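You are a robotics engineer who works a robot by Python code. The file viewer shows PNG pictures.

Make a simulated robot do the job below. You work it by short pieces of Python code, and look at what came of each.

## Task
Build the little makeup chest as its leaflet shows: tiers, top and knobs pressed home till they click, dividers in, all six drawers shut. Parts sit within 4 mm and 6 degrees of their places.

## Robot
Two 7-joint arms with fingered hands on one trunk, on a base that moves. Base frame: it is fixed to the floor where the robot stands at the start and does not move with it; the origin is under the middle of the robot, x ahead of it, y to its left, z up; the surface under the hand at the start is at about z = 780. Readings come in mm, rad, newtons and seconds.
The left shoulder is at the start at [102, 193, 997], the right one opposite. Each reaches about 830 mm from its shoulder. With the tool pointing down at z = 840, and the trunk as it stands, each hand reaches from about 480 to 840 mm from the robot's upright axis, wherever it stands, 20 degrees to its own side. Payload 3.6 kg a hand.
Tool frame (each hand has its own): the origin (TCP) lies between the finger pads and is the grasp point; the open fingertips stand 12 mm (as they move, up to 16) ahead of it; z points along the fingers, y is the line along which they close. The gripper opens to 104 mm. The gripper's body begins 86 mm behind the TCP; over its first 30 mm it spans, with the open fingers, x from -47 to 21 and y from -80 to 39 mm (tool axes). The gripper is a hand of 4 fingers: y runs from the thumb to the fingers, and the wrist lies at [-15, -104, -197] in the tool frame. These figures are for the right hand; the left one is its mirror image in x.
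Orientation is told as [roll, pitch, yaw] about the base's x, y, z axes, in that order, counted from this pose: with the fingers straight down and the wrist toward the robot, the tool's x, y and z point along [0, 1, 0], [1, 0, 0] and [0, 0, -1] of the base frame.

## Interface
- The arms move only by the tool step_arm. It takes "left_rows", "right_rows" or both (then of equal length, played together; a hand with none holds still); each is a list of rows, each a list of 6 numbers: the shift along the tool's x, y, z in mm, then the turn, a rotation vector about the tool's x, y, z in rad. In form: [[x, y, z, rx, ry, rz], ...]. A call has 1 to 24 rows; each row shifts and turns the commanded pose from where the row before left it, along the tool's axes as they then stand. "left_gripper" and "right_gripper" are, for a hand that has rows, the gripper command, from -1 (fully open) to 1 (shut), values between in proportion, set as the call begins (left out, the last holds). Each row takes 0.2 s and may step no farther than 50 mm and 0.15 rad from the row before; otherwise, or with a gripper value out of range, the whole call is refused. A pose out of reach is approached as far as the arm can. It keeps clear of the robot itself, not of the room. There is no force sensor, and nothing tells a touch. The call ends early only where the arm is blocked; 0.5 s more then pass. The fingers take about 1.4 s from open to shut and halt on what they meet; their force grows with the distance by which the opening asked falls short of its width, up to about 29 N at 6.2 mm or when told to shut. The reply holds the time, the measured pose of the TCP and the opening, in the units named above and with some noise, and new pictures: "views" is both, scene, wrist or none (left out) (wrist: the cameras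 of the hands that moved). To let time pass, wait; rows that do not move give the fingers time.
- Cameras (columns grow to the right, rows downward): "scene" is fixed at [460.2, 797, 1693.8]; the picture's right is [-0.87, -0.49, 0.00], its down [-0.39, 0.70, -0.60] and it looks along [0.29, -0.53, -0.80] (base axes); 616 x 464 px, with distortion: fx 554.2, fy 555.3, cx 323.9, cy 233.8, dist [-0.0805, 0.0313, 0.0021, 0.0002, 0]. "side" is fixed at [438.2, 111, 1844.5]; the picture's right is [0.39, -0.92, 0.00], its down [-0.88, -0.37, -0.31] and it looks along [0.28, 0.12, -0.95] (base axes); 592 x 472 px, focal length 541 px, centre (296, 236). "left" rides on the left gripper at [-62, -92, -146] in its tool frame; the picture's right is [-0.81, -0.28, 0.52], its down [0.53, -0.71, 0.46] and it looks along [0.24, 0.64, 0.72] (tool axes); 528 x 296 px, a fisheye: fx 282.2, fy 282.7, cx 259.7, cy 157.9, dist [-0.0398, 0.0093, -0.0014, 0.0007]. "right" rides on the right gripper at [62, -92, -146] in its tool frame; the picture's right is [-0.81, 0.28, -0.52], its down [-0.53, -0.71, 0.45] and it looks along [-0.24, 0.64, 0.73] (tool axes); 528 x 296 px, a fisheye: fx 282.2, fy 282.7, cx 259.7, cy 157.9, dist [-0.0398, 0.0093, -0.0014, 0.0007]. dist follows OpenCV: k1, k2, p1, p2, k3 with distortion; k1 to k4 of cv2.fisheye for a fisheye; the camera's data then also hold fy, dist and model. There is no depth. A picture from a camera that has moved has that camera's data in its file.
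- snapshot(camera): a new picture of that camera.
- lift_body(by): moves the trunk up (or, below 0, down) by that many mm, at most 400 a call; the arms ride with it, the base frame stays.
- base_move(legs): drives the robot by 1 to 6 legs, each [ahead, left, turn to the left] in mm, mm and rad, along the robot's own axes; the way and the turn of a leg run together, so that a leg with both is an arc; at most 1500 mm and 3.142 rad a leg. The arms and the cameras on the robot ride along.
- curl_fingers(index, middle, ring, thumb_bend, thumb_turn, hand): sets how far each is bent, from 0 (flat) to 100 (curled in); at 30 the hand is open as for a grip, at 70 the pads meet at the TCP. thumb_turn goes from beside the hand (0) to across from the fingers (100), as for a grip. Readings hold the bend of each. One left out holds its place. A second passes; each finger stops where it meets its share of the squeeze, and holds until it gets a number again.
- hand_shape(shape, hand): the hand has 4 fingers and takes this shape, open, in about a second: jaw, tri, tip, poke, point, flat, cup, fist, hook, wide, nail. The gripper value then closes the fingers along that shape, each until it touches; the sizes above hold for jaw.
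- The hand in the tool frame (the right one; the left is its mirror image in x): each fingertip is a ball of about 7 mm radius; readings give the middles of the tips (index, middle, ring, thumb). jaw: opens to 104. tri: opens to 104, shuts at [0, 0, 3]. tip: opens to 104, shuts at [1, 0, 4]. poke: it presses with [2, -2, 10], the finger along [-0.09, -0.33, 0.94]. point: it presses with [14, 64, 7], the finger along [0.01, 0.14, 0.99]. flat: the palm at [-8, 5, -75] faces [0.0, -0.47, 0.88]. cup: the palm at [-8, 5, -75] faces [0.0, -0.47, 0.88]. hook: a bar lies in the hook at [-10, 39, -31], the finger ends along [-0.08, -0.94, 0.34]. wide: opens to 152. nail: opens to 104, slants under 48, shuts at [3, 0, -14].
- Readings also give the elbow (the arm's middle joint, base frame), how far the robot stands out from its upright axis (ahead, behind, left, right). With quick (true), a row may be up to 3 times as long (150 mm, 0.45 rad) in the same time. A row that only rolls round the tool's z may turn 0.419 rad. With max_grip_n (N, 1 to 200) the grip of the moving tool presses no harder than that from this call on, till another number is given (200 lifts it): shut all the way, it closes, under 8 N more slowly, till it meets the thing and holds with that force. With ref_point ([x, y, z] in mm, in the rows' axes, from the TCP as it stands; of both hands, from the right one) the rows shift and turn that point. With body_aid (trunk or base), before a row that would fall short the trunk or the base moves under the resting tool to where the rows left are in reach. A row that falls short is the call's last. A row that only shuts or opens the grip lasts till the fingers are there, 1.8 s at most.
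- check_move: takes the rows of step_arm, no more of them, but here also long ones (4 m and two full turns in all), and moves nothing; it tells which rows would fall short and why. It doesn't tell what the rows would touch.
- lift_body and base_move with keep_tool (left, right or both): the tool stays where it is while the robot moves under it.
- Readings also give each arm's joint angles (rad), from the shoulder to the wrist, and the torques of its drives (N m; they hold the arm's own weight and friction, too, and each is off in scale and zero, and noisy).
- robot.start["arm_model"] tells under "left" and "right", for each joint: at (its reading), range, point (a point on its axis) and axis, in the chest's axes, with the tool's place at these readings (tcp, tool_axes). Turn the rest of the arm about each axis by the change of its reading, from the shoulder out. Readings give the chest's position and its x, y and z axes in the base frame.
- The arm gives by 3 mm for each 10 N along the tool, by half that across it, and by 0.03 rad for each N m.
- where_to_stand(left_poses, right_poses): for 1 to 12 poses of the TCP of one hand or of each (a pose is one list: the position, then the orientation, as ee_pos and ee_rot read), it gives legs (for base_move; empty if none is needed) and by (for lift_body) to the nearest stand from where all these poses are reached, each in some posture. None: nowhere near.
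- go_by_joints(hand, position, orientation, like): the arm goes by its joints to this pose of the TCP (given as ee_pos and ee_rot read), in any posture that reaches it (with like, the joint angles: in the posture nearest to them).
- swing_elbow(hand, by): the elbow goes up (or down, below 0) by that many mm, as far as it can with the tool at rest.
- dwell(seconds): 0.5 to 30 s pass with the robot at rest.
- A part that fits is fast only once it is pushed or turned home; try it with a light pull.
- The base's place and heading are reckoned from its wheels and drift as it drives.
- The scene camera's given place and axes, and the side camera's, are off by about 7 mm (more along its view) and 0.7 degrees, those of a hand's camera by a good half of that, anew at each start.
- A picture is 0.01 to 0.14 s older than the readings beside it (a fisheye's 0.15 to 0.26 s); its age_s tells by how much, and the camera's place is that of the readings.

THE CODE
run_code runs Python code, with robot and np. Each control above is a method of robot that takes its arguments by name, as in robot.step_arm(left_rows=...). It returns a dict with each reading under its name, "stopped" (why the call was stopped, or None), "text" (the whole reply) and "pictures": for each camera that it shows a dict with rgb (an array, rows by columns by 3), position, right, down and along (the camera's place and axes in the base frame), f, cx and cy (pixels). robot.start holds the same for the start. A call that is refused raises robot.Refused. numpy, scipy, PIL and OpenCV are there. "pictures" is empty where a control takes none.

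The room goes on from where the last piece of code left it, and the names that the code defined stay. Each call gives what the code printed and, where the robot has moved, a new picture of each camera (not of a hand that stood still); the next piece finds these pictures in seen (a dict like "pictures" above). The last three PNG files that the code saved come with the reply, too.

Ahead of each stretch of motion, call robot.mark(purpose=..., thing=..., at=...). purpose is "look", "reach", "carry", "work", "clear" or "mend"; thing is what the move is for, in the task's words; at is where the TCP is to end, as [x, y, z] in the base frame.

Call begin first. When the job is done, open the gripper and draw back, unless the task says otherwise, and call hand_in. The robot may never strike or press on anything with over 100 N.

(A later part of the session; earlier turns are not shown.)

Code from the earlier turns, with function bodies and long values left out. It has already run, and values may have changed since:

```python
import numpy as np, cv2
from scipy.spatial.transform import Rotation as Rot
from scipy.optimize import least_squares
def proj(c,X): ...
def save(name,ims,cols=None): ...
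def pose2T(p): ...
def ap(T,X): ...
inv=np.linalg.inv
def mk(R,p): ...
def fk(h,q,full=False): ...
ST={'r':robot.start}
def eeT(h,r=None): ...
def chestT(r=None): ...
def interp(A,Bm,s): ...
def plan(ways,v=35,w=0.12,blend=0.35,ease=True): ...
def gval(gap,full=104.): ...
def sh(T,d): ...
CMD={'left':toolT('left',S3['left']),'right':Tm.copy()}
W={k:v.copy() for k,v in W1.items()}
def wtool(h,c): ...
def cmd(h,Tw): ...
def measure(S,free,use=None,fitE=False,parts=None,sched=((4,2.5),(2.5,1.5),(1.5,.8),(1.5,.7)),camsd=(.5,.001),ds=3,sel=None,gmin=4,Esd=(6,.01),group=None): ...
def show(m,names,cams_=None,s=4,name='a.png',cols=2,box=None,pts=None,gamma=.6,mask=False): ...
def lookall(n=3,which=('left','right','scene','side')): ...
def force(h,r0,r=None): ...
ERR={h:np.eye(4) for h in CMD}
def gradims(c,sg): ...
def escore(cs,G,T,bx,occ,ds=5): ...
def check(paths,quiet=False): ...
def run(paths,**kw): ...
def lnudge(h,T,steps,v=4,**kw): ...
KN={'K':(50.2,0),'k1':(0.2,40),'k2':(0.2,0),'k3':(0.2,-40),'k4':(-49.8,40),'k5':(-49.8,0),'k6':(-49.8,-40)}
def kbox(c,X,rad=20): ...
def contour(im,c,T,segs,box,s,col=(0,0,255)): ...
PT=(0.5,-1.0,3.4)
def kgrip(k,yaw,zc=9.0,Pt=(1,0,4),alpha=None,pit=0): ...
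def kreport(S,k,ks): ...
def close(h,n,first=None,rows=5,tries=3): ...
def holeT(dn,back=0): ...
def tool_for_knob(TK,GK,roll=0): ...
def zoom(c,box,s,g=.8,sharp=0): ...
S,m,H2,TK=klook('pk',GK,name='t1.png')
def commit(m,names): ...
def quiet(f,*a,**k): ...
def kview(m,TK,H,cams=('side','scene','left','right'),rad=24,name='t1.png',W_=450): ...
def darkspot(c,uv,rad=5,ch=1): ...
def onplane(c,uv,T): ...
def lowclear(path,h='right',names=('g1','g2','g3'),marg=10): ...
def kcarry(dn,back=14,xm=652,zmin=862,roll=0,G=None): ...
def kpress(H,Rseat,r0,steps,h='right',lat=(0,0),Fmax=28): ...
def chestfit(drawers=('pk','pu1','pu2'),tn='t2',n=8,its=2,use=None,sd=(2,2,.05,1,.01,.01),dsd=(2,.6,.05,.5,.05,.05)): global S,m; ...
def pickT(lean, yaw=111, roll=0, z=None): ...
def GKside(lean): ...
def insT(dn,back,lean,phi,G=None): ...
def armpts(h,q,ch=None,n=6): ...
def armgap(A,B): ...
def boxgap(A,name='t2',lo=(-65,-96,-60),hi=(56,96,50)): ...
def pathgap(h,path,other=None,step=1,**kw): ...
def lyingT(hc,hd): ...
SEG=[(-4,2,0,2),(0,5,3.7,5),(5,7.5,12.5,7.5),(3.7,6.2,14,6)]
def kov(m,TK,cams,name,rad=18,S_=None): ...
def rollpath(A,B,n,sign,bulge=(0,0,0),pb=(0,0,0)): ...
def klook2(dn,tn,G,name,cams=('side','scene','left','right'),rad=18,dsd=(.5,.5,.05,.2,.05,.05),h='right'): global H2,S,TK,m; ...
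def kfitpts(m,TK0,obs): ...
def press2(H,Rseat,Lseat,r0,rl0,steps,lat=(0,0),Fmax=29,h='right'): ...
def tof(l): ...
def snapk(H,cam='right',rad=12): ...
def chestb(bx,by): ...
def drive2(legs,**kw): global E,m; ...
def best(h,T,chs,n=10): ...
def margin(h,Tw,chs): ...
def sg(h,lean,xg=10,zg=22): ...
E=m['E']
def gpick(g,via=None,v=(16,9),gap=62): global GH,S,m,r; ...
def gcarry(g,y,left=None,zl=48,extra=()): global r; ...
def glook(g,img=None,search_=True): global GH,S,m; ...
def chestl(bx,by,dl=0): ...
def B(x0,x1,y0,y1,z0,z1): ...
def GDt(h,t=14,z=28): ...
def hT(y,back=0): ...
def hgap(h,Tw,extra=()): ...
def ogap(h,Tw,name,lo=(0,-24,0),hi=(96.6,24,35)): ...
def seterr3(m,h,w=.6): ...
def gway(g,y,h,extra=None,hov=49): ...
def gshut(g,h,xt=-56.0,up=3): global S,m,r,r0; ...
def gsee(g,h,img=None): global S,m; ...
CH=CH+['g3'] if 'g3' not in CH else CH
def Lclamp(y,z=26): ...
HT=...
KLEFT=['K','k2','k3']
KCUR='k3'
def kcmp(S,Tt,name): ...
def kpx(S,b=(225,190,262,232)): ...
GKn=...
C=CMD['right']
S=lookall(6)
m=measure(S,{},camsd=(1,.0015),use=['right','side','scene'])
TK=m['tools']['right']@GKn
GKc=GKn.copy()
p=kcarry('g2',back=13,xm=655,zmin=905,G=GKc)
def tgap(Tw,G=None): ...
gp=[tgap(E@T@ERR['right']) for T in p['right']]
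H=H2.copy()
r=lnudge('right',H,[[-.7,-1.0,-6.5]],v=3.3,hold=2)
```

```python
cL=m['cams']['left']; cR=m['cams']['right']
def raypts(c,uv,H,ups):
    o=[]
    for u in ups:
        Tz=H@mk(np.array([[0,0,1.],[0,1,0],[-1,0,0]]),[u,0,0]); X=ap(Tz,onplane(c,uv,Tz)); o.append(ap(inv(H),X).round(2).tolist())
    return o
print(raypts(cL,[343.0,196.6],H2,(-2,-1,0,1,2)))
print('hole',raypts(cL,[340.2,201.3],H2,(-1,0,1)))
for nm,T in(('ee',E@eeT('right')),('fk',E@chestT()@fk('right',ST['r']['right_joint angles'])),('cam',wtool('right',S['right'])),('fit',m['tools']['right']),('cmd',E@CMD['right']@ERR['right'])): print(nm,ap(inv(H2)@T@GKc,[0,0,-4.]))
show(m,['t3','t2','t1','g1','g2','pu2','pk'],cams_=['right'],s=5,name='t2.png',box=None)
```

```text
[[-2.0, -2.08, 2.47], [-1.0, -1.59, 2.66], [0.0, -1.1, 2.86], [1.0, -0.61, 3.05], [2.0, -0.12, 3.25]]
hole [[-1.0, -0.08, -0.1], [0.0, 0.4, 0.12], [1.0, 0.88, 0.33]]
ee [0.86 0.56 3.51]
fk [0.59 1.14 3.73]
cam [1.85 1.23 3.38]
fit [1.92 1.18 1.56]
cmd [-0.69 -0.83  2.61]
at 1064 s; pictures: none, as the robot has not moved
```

View /workdir/runs/start0/t2.png

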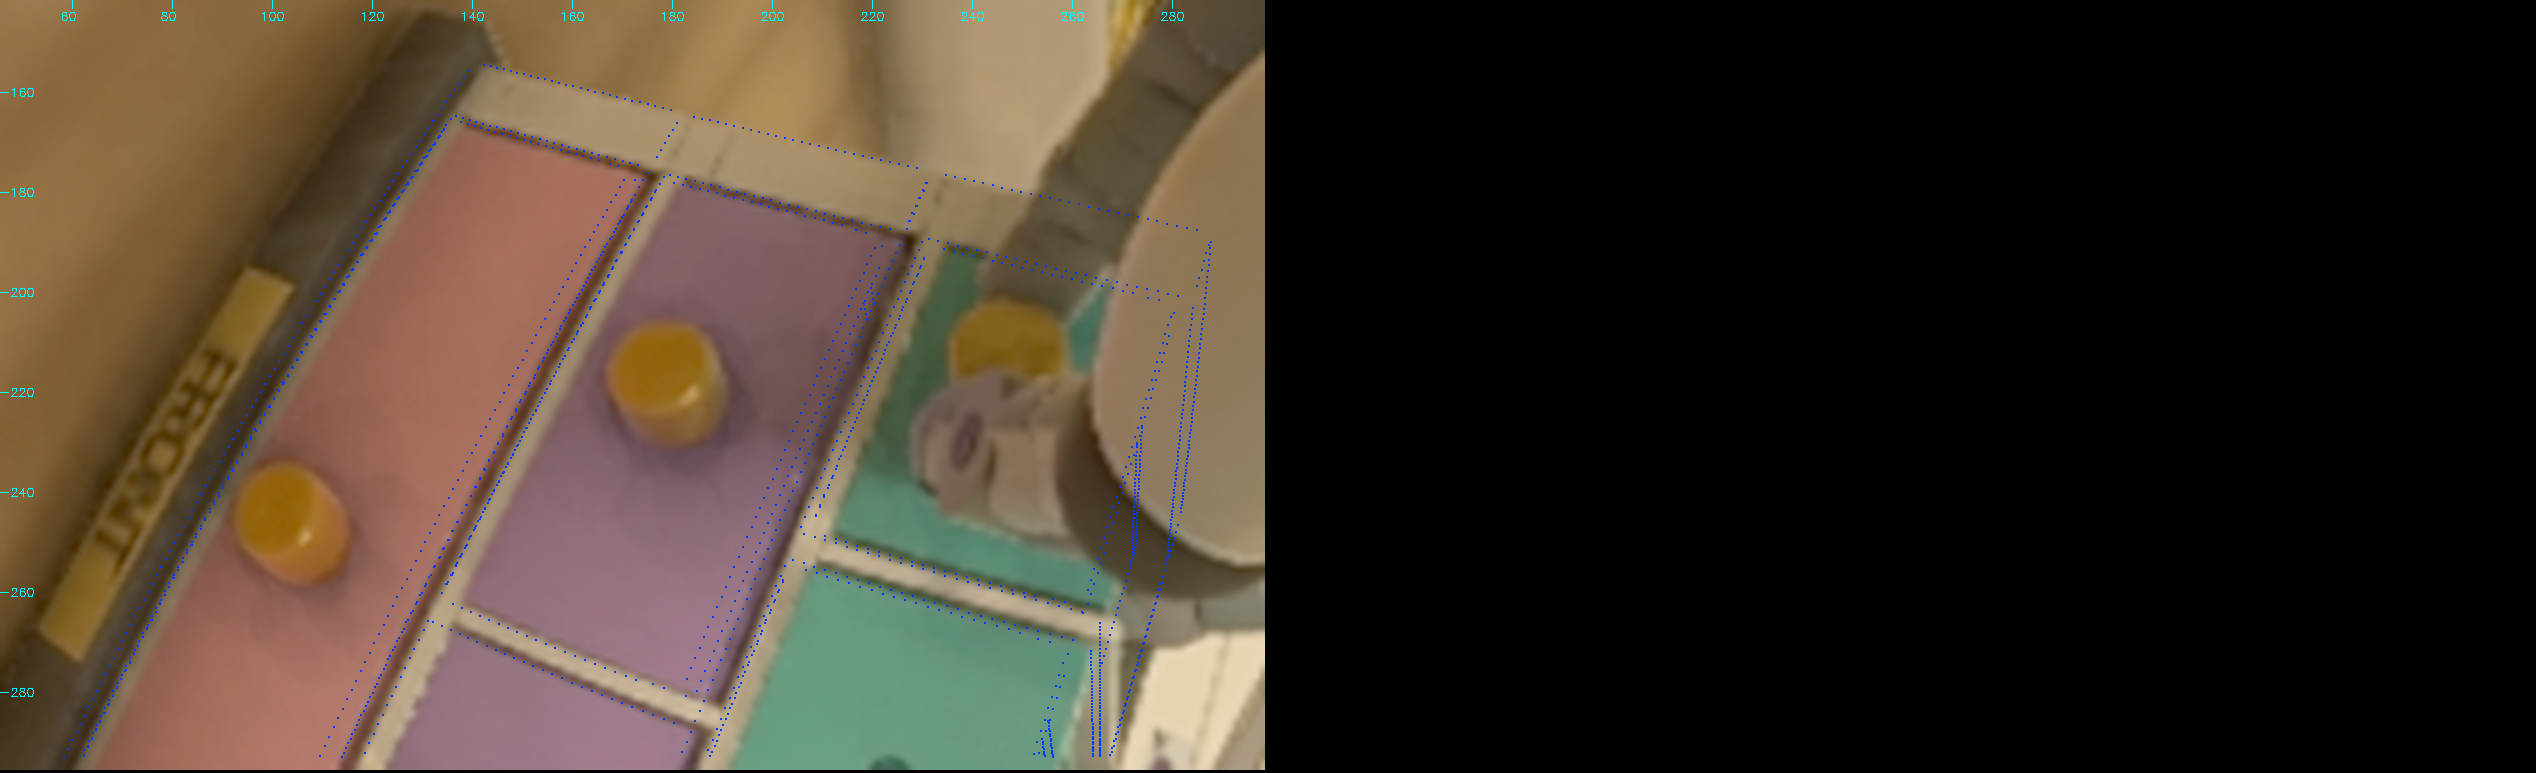

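```python
def rfit(S,h='right',starts=((0,0,0),(0,0,-1.5),(0,0,-3),(-1,-1,-2),(0,-1,-4),(0,0,1.5)),G=None,H=None):
    out=[]
    for d in starts:
        S2=dict(S); S2[h]=dict(S[h]); S2[h]['position']=np.array(S[h]['position'],float)+np.array(d,float)
        mm=quiet(measure,S2,{},camsd=(1.5,.0015),use=[h],sched=((2,1.2),(1.5,.8),(1.2,.6)))
        c=mm['cams'][h]; Gi=[gradims(c,.7)]
        sc=sum(escore([c],Gi,*mm['sc'][k],[v for k2,v in mm['sc'].items() if k2!=k and k2 in CH],2) for k in CH if k not in('dv1','dv2'))
        out.append((sc,mm))
        if G is not None: print(d,round(sc),ap(inv(H)@mm['tools'][h]@G,[0,0,-4.]).round(2))
    out.sort(key=lambda o:-o[0]); return out[0][1]
mr=rfit(S,G=GKc,H=H2)
show(mr,['t3','t2','t1','g1','g2','pu2','pk'],cams_=['right'],s=5,name='t1.png',cols=1)
```

```text
(0, 0, 0) 2896 [2.11 1.15 1.92]
(0, 0, -1.5) 3144 [-0.73  1.06  2.12]
(0, 0, -3) 3150 [-0.76  1.    2.1 ]
(-1, -1, -2) 3209 [-0.61  0.59  2.42]
(0, -1, -4) 2076 [-1.45 -0.45  4.4 ]
(0, 0, 1.5) 2890 [2.15 1.15 1.97]
at 1064 s; pictures: t1.png
```

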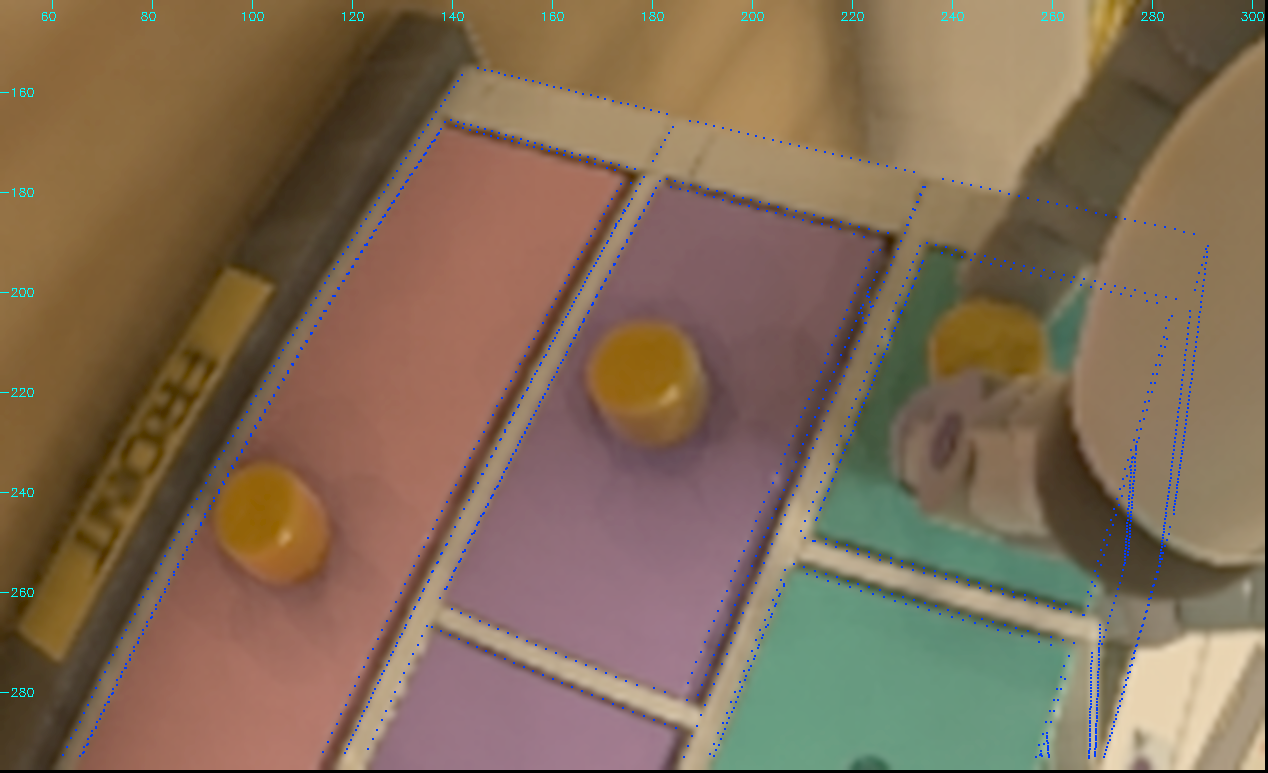

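View /workdir/runs/start0/t1.png

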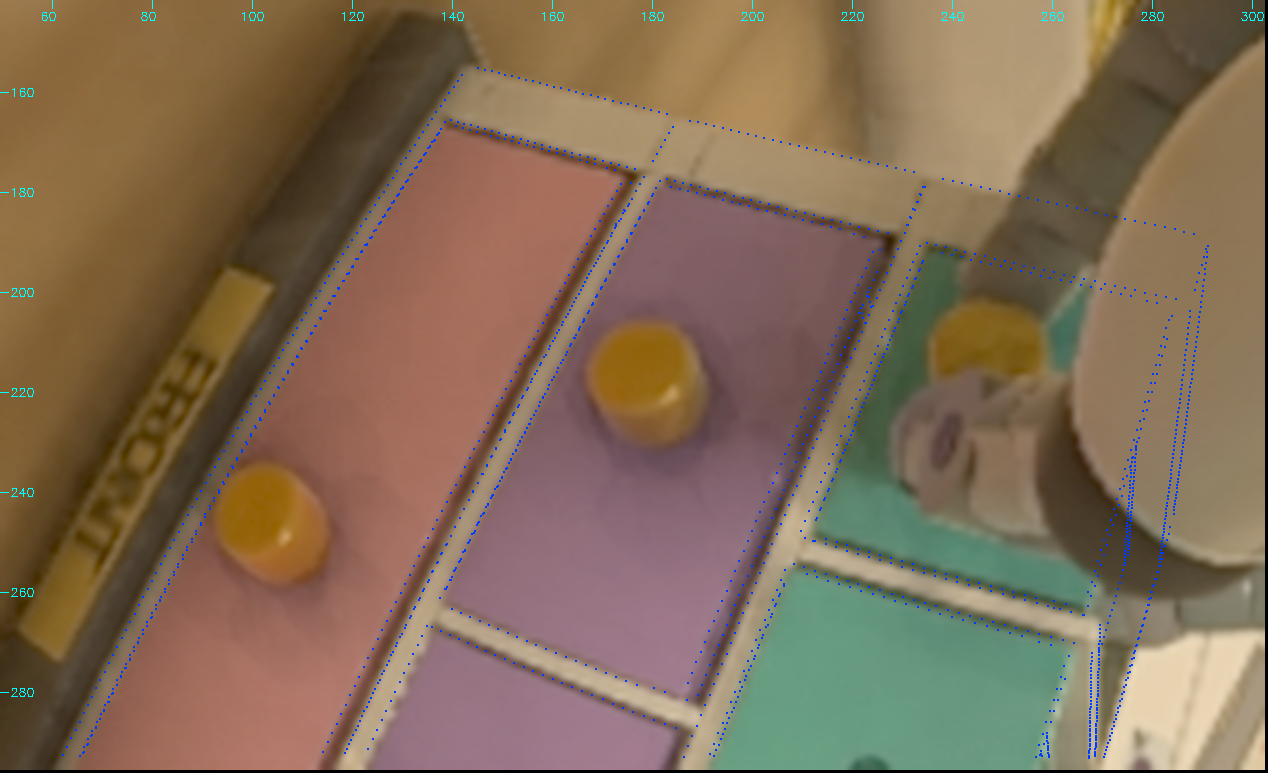

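```python
m['cams']['right']=mr['cams']['right']; m['tools']['right']=mr['tools']['right']; TK=m['tools']['right']@GKc
kov(m,TK,('left','right'),'t2.png',rad=13)
obs=[('left',-4,[342.8,196.8],1),('left',0,[348.4,192.6],1),('right',13,[247.1,211.3],1)]
def kfit3(m,TK0,obs,wr=8):
    def mkT(x): return TK0@mk(np.eye(3),[0,0,9])@mk(Rot.from_rotvec([x[3],x[4],0]).as_matrix(),x[:3])@mk(np.eye(3),[0,0,-9])
    def rs(x):
        T=mkT(x); o=[]
        for cam,z,uv,w in obs: o+=list(w*(np.ravel(proj(m['cams'][cam],ap(T,[0,0,z])[None]))-uv))
        return np.r_[o,wr*x[3:],.15*x[:3]]
    r_=least_squares(rs,np.zeros(5)); print('res',np.round(r_.fun,1)); return mkT(r_.x)
TKn=kfit3(m,TK,obs); print('tip',ap(inv(H2)@TKn,[0,0,-4]),'axis',(inv(H2)@TKn)[:3,2])
c=m['cams']['left']; b=kbox(c,ap(TKn,[0,0,3]),13); im=zoom(S['left'],b,16,.8,.5); im2=im.copy(); contour(im2,c,TKn,SEG[:3],b,16); save('t1.png',[im,im2],2)
```

```text
res [-0.  -0.2  0.1  0.2  0.   0.1 -0.1  0.1 -0.2 -0.   0. ]
tip [-0.11 -1.21  2.72] axis [-0.01  0.01  1.  ]
at 1064 s; pictures: t2.png, t1.png
```

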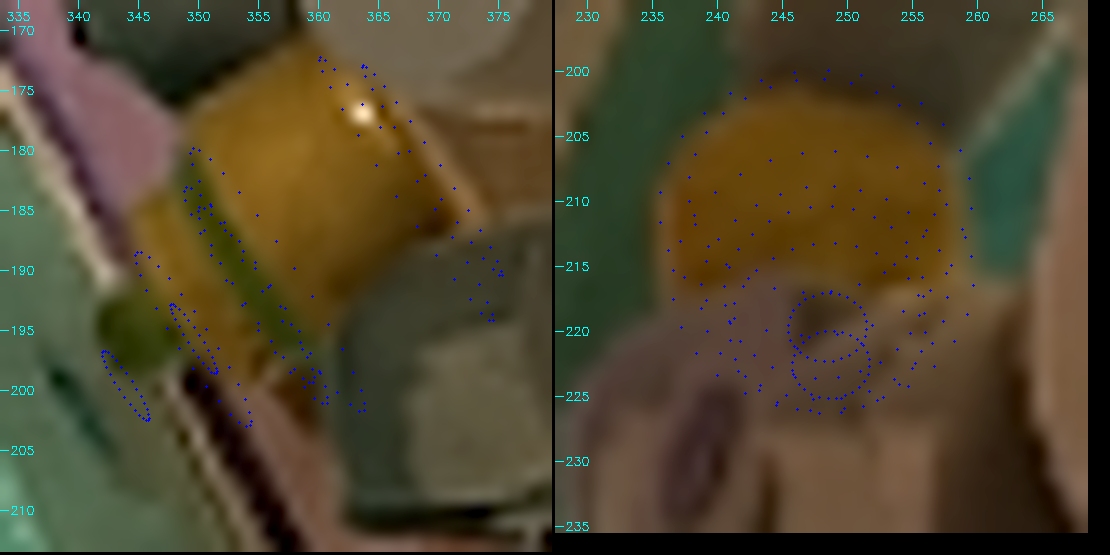

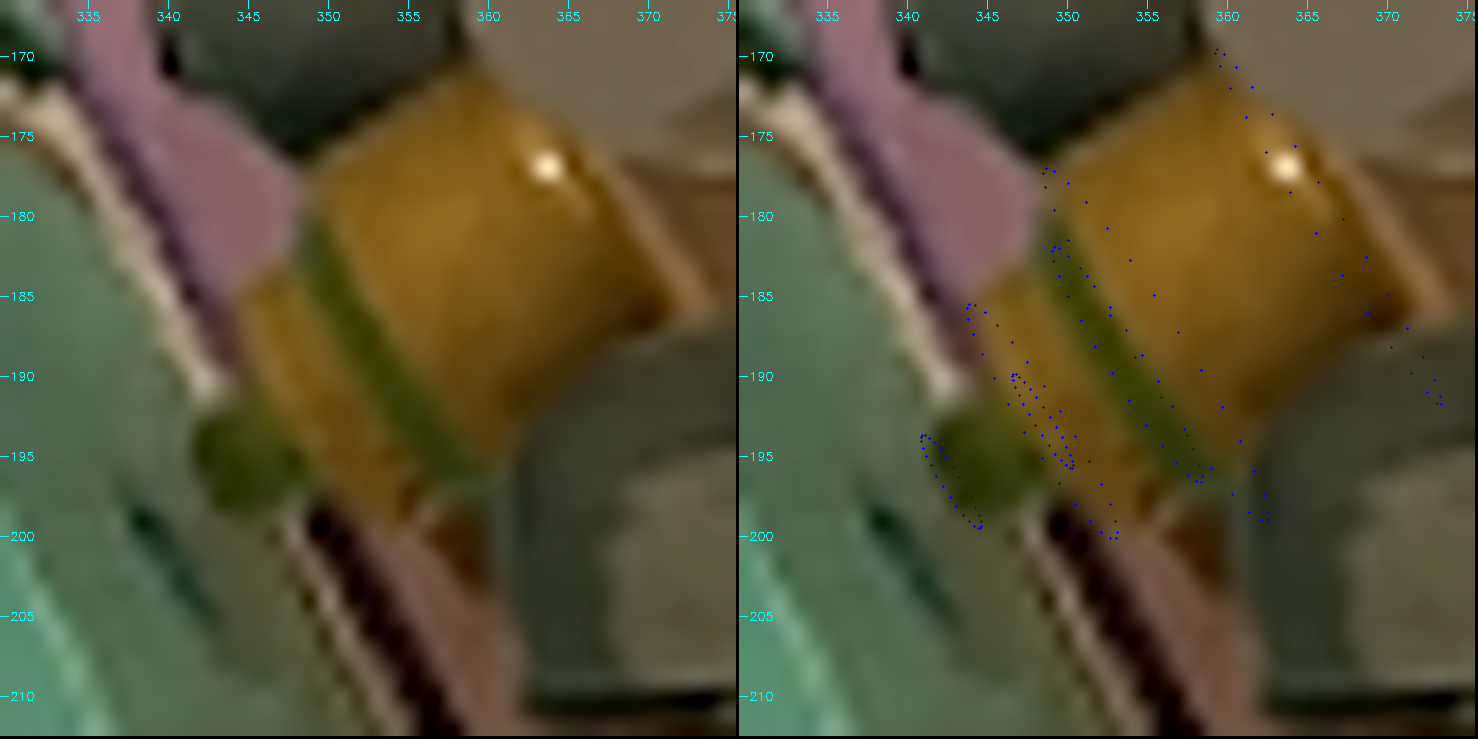

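```python
GKc=inv(m['tools']['right'])@TKn; H=H2@mk(np.eye(3),[0,.3,0])
def kl3(name,rad=11):
    global S,m,TK
    S=lookall(8,('left','right')); m=quiet(measure,S,{},camsd=(1.5,.002)); mr=rfit(S,starts=((0,0,0),(0,0,-1.5),(-1,-1,-2),(0,0,-3)))
    m['cams']['right']=mr['cams']['right']; m['tools']['right']=mr['tools']['right']; TK=m['tools']['right']@GKc
    print('tip (up,left,out)',ap(inv(H)@TK,[0,0,-4.]).round(2),'ee',ap(inv(H)@E@eeT('right')@GKc,[0,0,-4.]).round(2))
    c=m['cams']['left']; b=kbox(c,ap(H,[0,0,4]),rad); s_=int(640/(b[2]-b[0])); im=zoom(S['left'],b,s_,.8,.5); im2=im.copy(); contour(im2,c,TK,SEG[:3],b,s_); contour(im2,c,H,[(0,2.25,0,2.25)],b,s_,(0,255,0)); save(name,[im,im2],2)
r=lnudge('right',H,[[0,1.4,-1.9]],v=1.2,hold=2); r0=r
kl3('t2.png')
```

```text
t1064.4 right pos [685.5 519.  910.6] err [-2.71  1.9  -0.33] [0.35 0.26 0.1 ] gap 9.3 q [2.02, 0.15, -1.62, 1.56, 0.52, -0.7, -0.09] elb [465.3, 121.3, 1053.9]
tip (up,left,out) [0.03 0.54 0.98] ee [0.5  1.82 2.84]
at 1064 s; pictures: scene, side, t2.png
```

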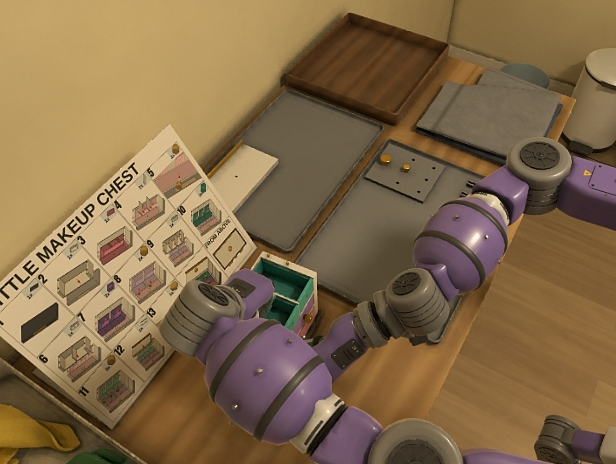

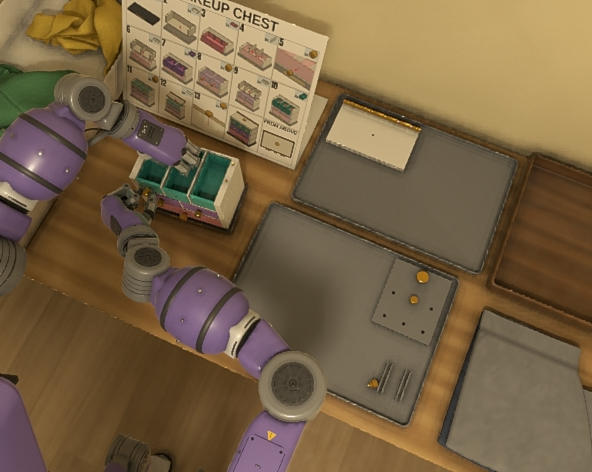

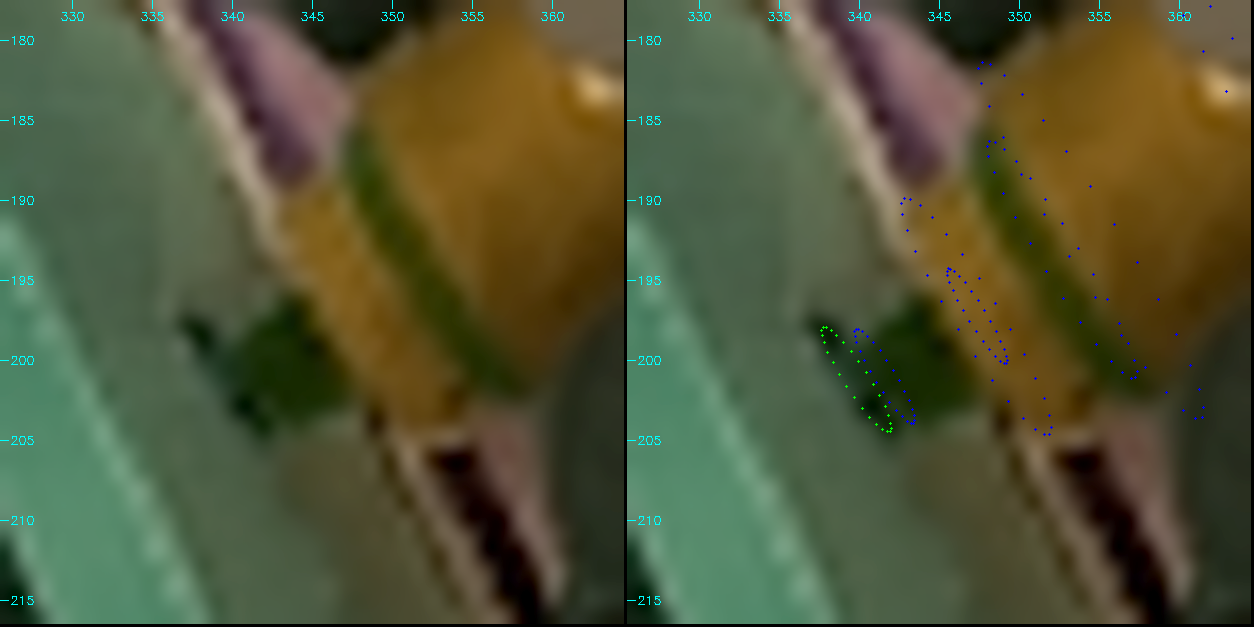

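```python
r=lnudge('right',H,[[0,-.8,-.6],[0,-.8,-4.6]],v=[.8,1.3],hold=2); print(force('right',r0),r['right_fingertips'])
kl3('t1.png')
```

```text
t1065.9 right pos [690.9 517.8 911.8] err [-1.96  1.12  0.88] [0.35 0.26 0.1 ] gap 9.3 q [2.02, 0.15, -1.62, 1.54, 0.52, -0.68, -0.1] elb [464.3, 122.8, 1060.1]
[ 1.67 -0.1   0.31] [[1.5, 8.7, 4.3], [-8.0, -1.9, -59.3], [-25.7, -4.0, -66.3], [0.7, -15.1, 3.0]]
tip (up,left,out) [ 0.22 -0.59 -2.96] ee [ 1.7   0.18 -2.45]
at 1066 s; pictures: scene, right, side, t1.png
```

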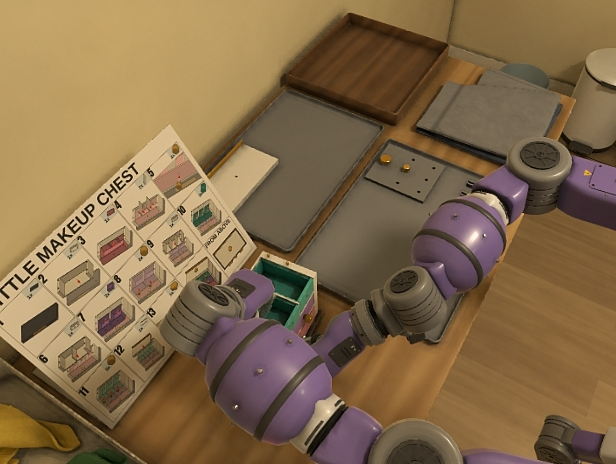

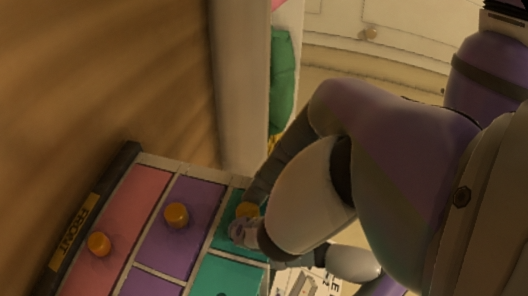

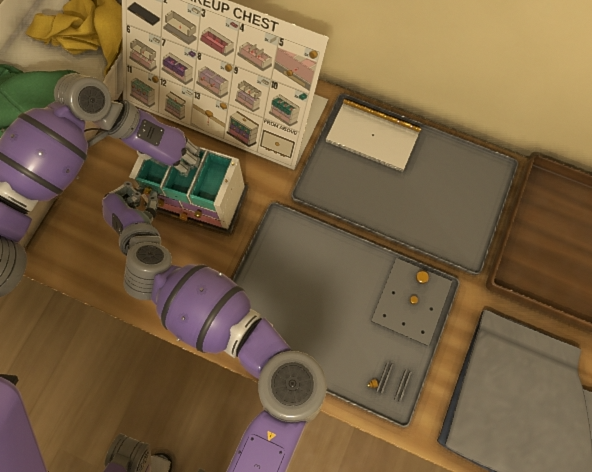

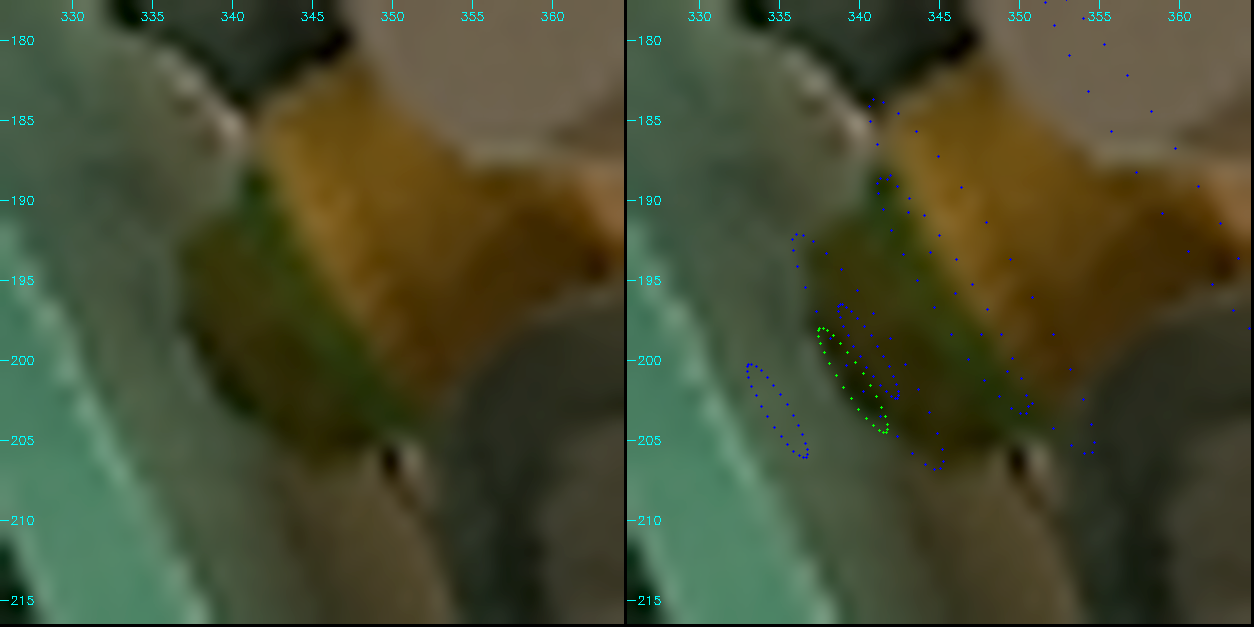

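```python
robot.mark(purpose='work',thing='steady the chest and press the small knob home in the left green drawer',at=tool_for_knob(H,GKc)[:3,3].round().tolist())
def press3(H,Rseat,Lseat,r0,rl0,steps,lat=(.1,-.15),Fmax=19,hold=0):
    for a,l,d,g in steps:
        T=sh(Rseat,inv(E)[:3,:3]@H[:3,:3]@np.array([lat[0]*a,lat[1]*a,-a])); L=sh(Lseat,inv(E)[:3,:3]@H[:3,:3]@np.array([-d,0,l]))
        kw={} if g is None else dict(max_grip_n=g)
        r=run(plan({'right':[T],'left':[L]},v=2.5,ease=False),hold=hold,show=False,**kw)
        F=force('right',r0); e=ap(inv(H),(E@eeT('right'))[:3,3])
        print('a',a,'F',F.round(1),'L',force('left',rl0).round(1),'tcp',e.round(1),'gap',r['right_finger_gap'],r['right_fingertips'][0],r['right_fingertips'][3],'Lgap',r['left_finger_gap'])
        if r['right_finger_gap']<5: print('LOST'); break
        if -F@H[:3,2]>Fmax: break
    return r
rl0=ST['r']; r=close('left',12,rows=4); print(force('left',rl0),force('right',r0))
Lseat=CMD['left'].copy(); Rseat=sh(CMD['right'],inv(E)[:3,:3]@H[:3,:3]@np.array([-.2,0,-.8]))
r=press3(H,Rseat,Lseat,r0,rl0,((3.5,.8,4.5,None),))
```

```text
gap 5.2 [[-5.9, 8.5, 3.8], [11.4, 7.5, 4.1], [27.7, 8.8, 0.3], [0.2, -11.1, 2.2]]
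[-0.86  2.41  0.3 ] [ 2.54  1.96 -0.81]
a 3.5 F [5.6 4.  0.2] L [-0.6  1.5 -4.8] tcp [ 4.3  2.1 12.5] gap 8.9 [0.9, 8.4, 3.6] [0.4, -15.3, 2.7] Lgap 5.3
at 1073 s; pictures: scene, left, side
```

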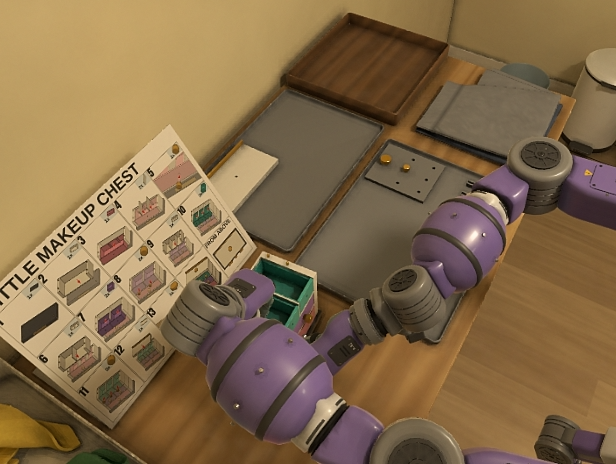

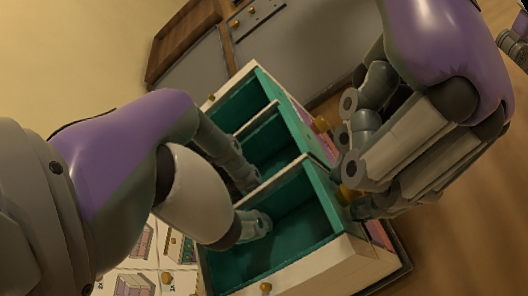

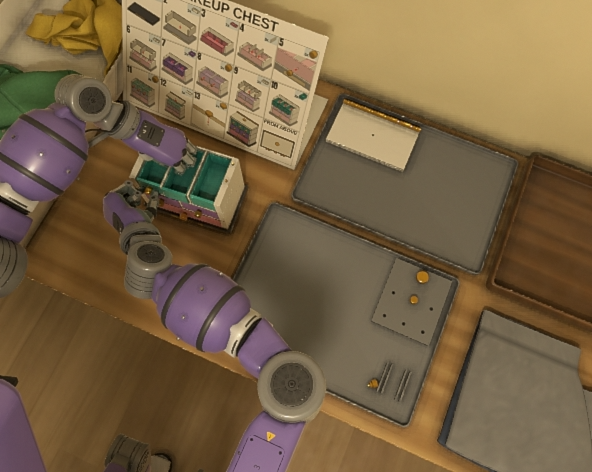

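```python
r=press3(H,Rseat,Lseat,r0,rl0,((6.3,2.5,8,None),(9,4.5,10,17),(11.5,6.5,11,None),(13.5,8,11,None),(15,9,11,None)),lat=(.08,-.28),Fmax=19.5)
S=lookall(2,('left',)); c=m['cams']['left']; mm=quiet(measure,S,{},camsd=(3,.004),use=['left']); c=mm['cams']['left']; b=kbox(c,ap(H,[0,0,5]),16); im1=zoom(S['left'],b,int(500/(b[2]-b[0])),.8,.5)
r=press3(H,Rseat,Lseat,r0,rl0,((6,2.5,8,None),(2.5,0.5,5,10)),lat=(.08,-.28),Fmax=40)
S=lookall(2,('left',)); mm=quiet(measure,S,{},camsd=(3,.004),use=['left']); c=mm['cams']['left']; b=kbox(c,ap(H,[0,0,5]),16); save('a.png',[im1,zoom(S['left'],b,int(500/(b[2]-b[0])),.8,.5)],2)
```

```text
a 6.3 F [ 9.3  2.8 -0.9] L [-6.3  1.5 -8.8] tcp [ 4.3  1.8 12.3] gap 8.9 [2.7, 8.7, 3.7] [0.4, -15.3, 2.7] Lgap 5.4
a 9 F [16.4  7.4 -3.6] L [-10.5   0.8 -10.6] tcp [ 3.6  1.8 10.4] gap 8.4 [3.0, 9.0, 4.3] [1.7, -14.1, 2.0] Lgap 4.7
a 11.5 F [20.3  5.1 -0.8] L [-13.4   2.1 -10.7] tcp [ 3.4  2.1 12.3] gap 8.7 [2.1, 8.0, 4.8] [2.1, -14.7, 1.7] Lgap 4.6
a 6 F [12.2  4.7 -0.9] L [-1.3  1.7 -8.2] tcp [ 3.2  1.9 12.7] gap 8.9 [0.3, 7.4, 3.9] [1.5, -15.0, 2.1] Lgap 4.7
a 2.5 F [ 4.1  2.5 -0.1] L [ 3.8  2.9 -4.6] tcp [ 2.9  2.2 11.9] gap 8.8 [2.9, 8.5, 4.0] [1.2, -14.8, 2.5] Lgap 4.5
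at 1077 s; pictures: scene, side, a.png
```

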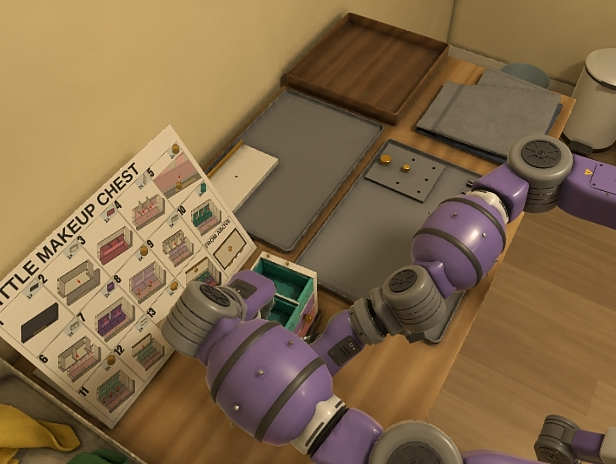

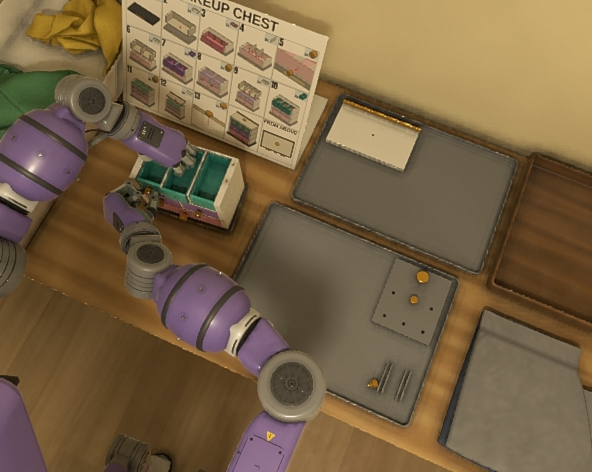

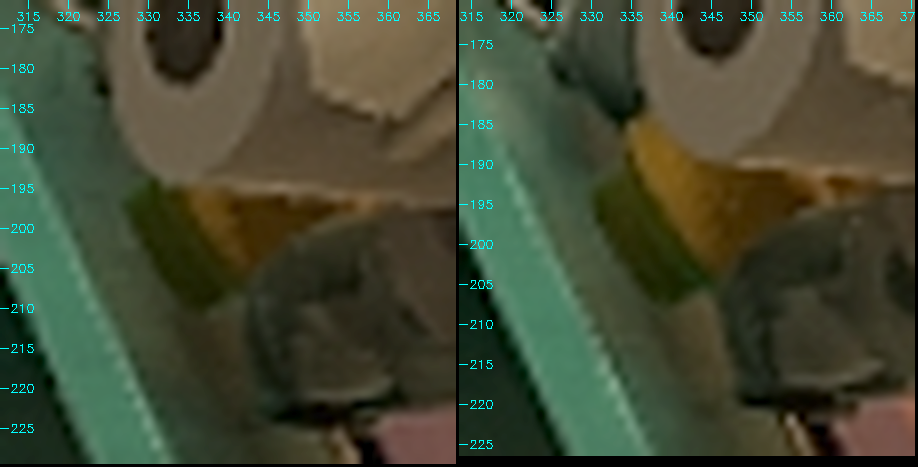

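```python
def kshot(H,rad=16):
    S=lookall(3,('left',)); mm=quiet(measure,S,{},camsd=(3,.004),use=['left']); c=mm['cams']['left']; b=kbox(c,ap(H,[0,0,5]),rad); return zoom(S['left'],b,int(500/(b[2]-b[0])),.8,.5)
def pulltest(H,Rseat,Lseat,r0,rl0,steps=(-.3,-1.5,-2.6,-3.6),lat0=(0,-1.0)):
    Rs=sh(Rseat,inv(E)[:3,:3]@H[:3,:3]@np.array([lat0[0],lat0[1],0]))
    for a in steps:
        r=press3(H,Rs,Lseat,r0,rl0,((a,0.5,4,None),),lat=(0,0),Fmax=40)
        if force('right',r0)@H[:3,2]>2.6: break
    return r
robot.mark(purpose='work',thing='try the knob of the left green drawer with a light pull',at=(E@CMD['right'])[:3,3].round().tolist())
r=pulltest(H,Rseat,Lseat,r0,rl0)
save('b.png',[kshot(H)],1)
```

```text
a -0.3 F [-0.9 -1.3  3.2] L [ 4.4  2.9 -4.6] tcp [ 2.3  1.9 12.7] gap 7.6 [0.9, 9.5, 3.4] [1.2, -14.8, 2.5] Lgap 5.6
a -1.5 F [-0.7  0.2  2. ] L [ 4.7  2.8 -4.9] tcp [ 2.3  2.  12.9] gap 7.1 [0.9, 9.5, 3.4] [1.2, -14.8, 2.5] Lgap 5.6
a -2.6 F [-3.3 -0.8  2.5] L [ 5.4  2.5 -5.2] tcp [ 2.7  2.1 14.2] gap 7.4 [0.9, 9.5, 3.4] [0.0, -14.6, 2.9] Lgap 5.6
at 1079 s; pictures: scene, side, b.png
```

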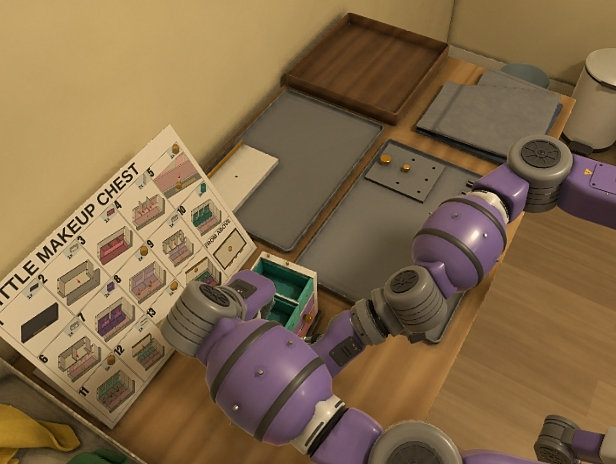

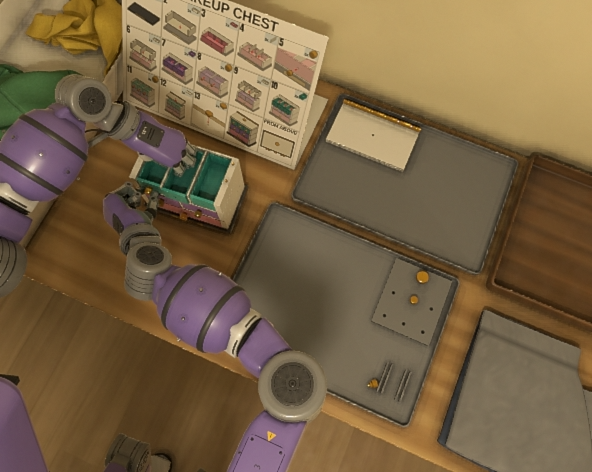

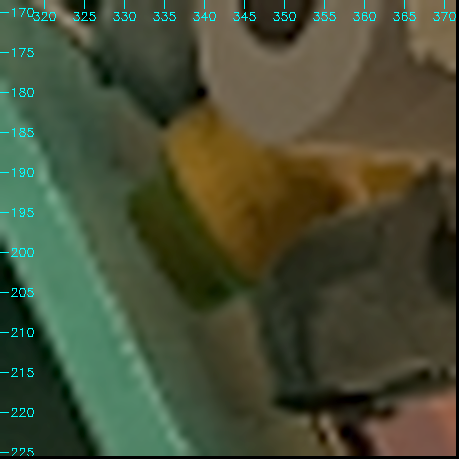

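```python
def krelease(H,Rseat,Lseat,lat0=(-.6,-.8)):
    global r
    Rs=sh(Rseat,inv(E)[:3,:3]@H[:3,:3]@np.array([lat0[0],lat0[1],-.3]))
    robot.mark(purpose='clear',thing='small knob',at=(E@Rs)[:3,3].round().tolist())
    r=run({'right':[Rs],'left':[sh(Lseat,[0,0,-1])]},show=False)
    r=run({'right':[Rs]*3,'left':[Lseat]*3},grip={'right':gval(28),'left':gval(24)},max_grip_n=200)
krelease(H,Rseat,Lseat)
HT28=HT.copy(); HT28[0,:3]=[.5,21,4]; HT28[1,:3]=[2,28,-3]; HT28[2,:3]=[3,36,-12]; HT28[3,:3]=[6,50,-33]; HT28[6,:3]=[0,-22,3]; HT28[7,:3]=[0,-36,-14]
KCUR='k2'; Kc=ap(pose2T(W['hold']),[*KN['K'],0])
for yaw in(0,-10,-20,-30,10,20):
    T=kgrip(KCUR,yaw,10,PT,pit=.5); P=ap(T,HT28[:,:3])-Kc; d=np.hypot(np.maximum(np.hypot(P[:,0],P[:,1])-12,0),np.maximum(P[:,2]-14,0))-HT28[:,3]
    print(yaw,d.min().round(1),d.argmin(),margin('right',T,chestT()))
```

```text
t1080.3 right pos [691.5 516.9 910.8] err [-2.52  0.93  0.68] [0.29 0.26 0.04] gap 29.7 q [2.04, 0.15, -1.64, 1.54, 0.53, -0.67, -0.08] elb [467.0, 122.4, 1060.3]
t1080.3 left pos [761.1 495.3 913.9] err [ 1.57  2.41 -2.56] [ 0.01 -0.25 -0.07] gap 24.3 q [2.08, 0.36, -1.18, 0.54, 1.83, -1.45, -1.39] elb [455.4, 610.2, 1083.8]
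0 1.1 2 (0.87, 4, [341, -80, 970])
-10 2.8 1 (1.09, 6, [315, -95, 962])
-20 6.1 1 (1.22, 4, [301, -124, 1008])
-30 10.3 1 (1.09, 4, [292, -129, 1006])
10 1.0 2 (0.54, 4, [380, -54, 992])
20 1.4 2 None
at 1080 s; pictures: scene, right, left, side
```

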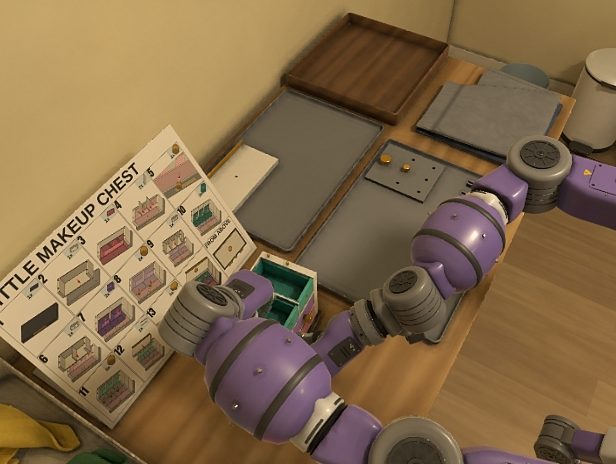

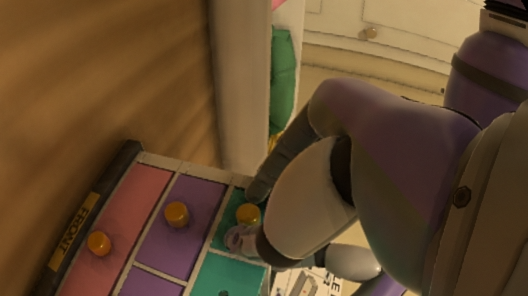

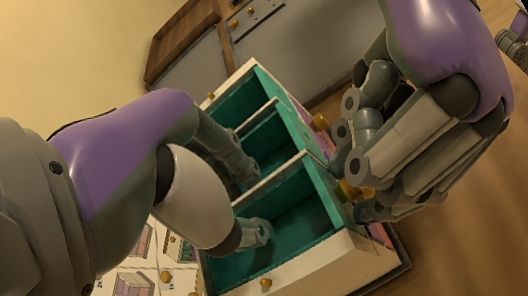

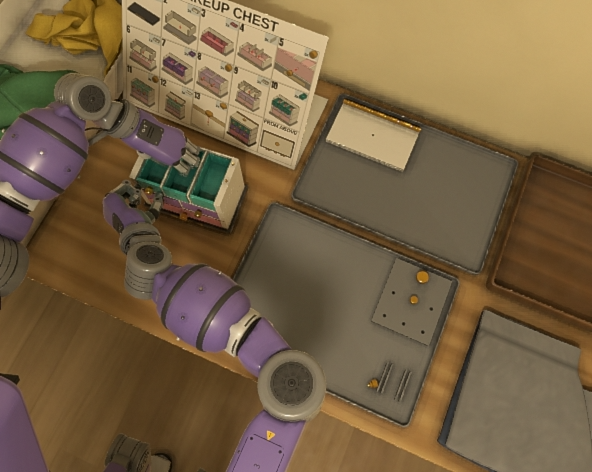

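```python
KYAW=-22; Tk=kgrip(KCUR,KYAW,10,PT,pit=.5); Th=sh(Tk,[0,0,27]); ERR['right']=mk(np.eye(3),[0.3,-0.5,0])
a=E@CMD['right']@ERR['right']; w0=sh(a,26*H[:3,2]); w1=interp(a,Th,.25); w1[:3,3]=[645,420,915]; w2=interp(a,Th,.72); w2[:3,3]=[690,130,885]
p=plan({'right':[cmd('right',T) for T in(w0,w1,w2,Th)]},v=[11,38,46,30],w=.14,blend=.4)
print([tgap(E@T@ERR['right']) for T in p['right'][:10]],[(ap(inv(H),(E@T)[:3,3])).round().tolist() for T in p['right'][:5]])
robot.mark(purpose='reach',thing='small knob for the middle green drawer',at=Tk[:3,3].round().tolist())
r=run(p,hold=2)
S=lookall(6); m=measure(S,{'hold':[1,1,.05,.5,.01,.01]},camsd=(1.5,.002)); commit(m,['hold']); Tt=kreport(S,KCUR,KLEFT); print(ap(inv(mk(np.eye(3),ap(pose2T(W['hold']),[*KN[KCUR],0])))@m['tools']['right'],PT))
mh=m
chestfit(drawers=('g2','g1','g3'),tn='t3',its=1,dsd=(1.5,.7,.05,.3,.05,.05))
show(m,['g2','g1','t3'],cams_=['left','side'],s=4,name='t2.png',cols=2)
```

```text
[5, 16, 25, 32, 39, 43, 44, 42, 37, 41] [[1.0, 1.0, 17.0], [1.0, 1.0, 27.0], [2.0, -5.0, 37.0], [3.0, -22.0, 45.0], [4.0, -42.0, 52.0]]
t1085.2 right pos [726.8 -28.7 831.4] err [-0.06  0.81 -0.29] [0.41 0.41 0.1 ] gap 28.6 q [1.52, 1.1, -0.99, 1.34, 1.4, -0.7, 0.71] elb [299.8, -126.4, 1010.3]
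n 4968 med 0.206
hold [723.39 -29.47 792.28  -1.04   0.01   0.  ] d [-0.18 -0.19 -0.    0.05  0.   -0.  ] sd [0.21 0.2  0.05 0.16 0.01 0.01]
cams {'left': [0.96, -0.38, 2.05, 0.14, 0.08, -0.3], 'right': [-0.14, -0.08, 1.11, -0.03, 0.01, -0.12], 'scene': [0.08, 0.1, -0.14, 0.0, 0.01, -0.01], 'side': [0.01, -0.02, 0.09, 0.0, -0.01, 0.03]} E [ 0. -0.  0.]
n 408 med 0.191
cams {'right': [-0.09, -0.02, 0.91, -0.03, 0.02, -0.1]} E [0. 0. 0.]
knobcam [-0.81  1.01  2.24  0.73 -0.03  0.14]
  pinch [ 1.39  1.11 34.02] ee [ 0.47  0.61 36.56] fk [ 0.27 -0.47 36.03] cam [-0.48  0.39 36.75]
  tips [[22.530884027934775, -7.927446778411389, 32.81835894434601], [-18.02911209400412, 8.27141153377875, 34.69817382084069]]
[ 0.24  0.37 35.92]
n 4971 med 0.209
t3 [759.09 463.72 886.02   4.37   0.02   0.03] d [ 0.1   0.01  0.01 -0.   -0.    0.  ] sd [0.16 0.15 0.05 0.05 0.01 0.01]
cams {'left': [1.0, -0.44, 1.97, 0.13, 0.05, -0.25], 'right': [-0.09, -0.02, 0.91, -0.03, 0.01, -0.1], 'scene': [0.05, 0.09, -0.11, 0.0, 0.01, -0.01], 'side': [0.02, -0.04, 0.12, 0.0, -0.01, 0.03]} E [ 0. -0.  0.]
n 5136 med 0.207
t3 [759.06 463.71 886.04   4.33   0.02   0.03] d [-0.03 -0.02  0.02 -0.03 -0.   -0.  ] sd [0.15 0.15 0.05 0.05 0.01 0.01]
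g2 [705.28 513.14 890.11   3.84   0.02   0.04] d [-0.48 -0.18 -0.   -0.48 -0.01  0.  ] sd [0.2  0.22 0.05 0.19 0.05 0.05]
g1 [708.62 459.98 890.1    4.46   0.03   0.05] d [ 1.05  1.11 -0.01  0.13  0.    0.  ] sd [0.19 0.24 0.05 0.22 0.05 0.05]
g3 [713.57 406.16 890.45   3.92   0.01   0.03] d [ 0.   -0.    0.   -0.1  -0.01 -0.  ] sd [0.17 0.25 0.05 0.2  0.05 0.05]
cams {'left': [1.01, -0.71, 1.82, 0.09, 0.04, -0.24], 'right': [-0.09, -0.02, 0.91, -0.03, 0.01, -0.1], 'scene': [0.08, 0.04, -0.06, 0.01, 0.01, -0.01], 'side': [0.02, -0.04, 0.13, 0.0, -0.01, 0.03]} E [ 0. -0.  0.]
g2 rel [-49.89  53.35   4.02  -0.49  -0.     0.01] back bottom [46.71 52.53  4.02] back top [46.71 52.52 37.02]
g1 rel [-50.58   0.1    4.05   0.12   0.01   0.02] back bottom [46.02  0.31  4.03] back top [46.03  0.29 37.03]
g3 rel [-49.71 -53.94   4.42  -0.41  -0.01   0.  ] back bottom [ 46.89 -54.64   4.44] back top [ 46.88 -54.64  37.44]
at 1085 s; pictures: scene, right, side, t2.png
```

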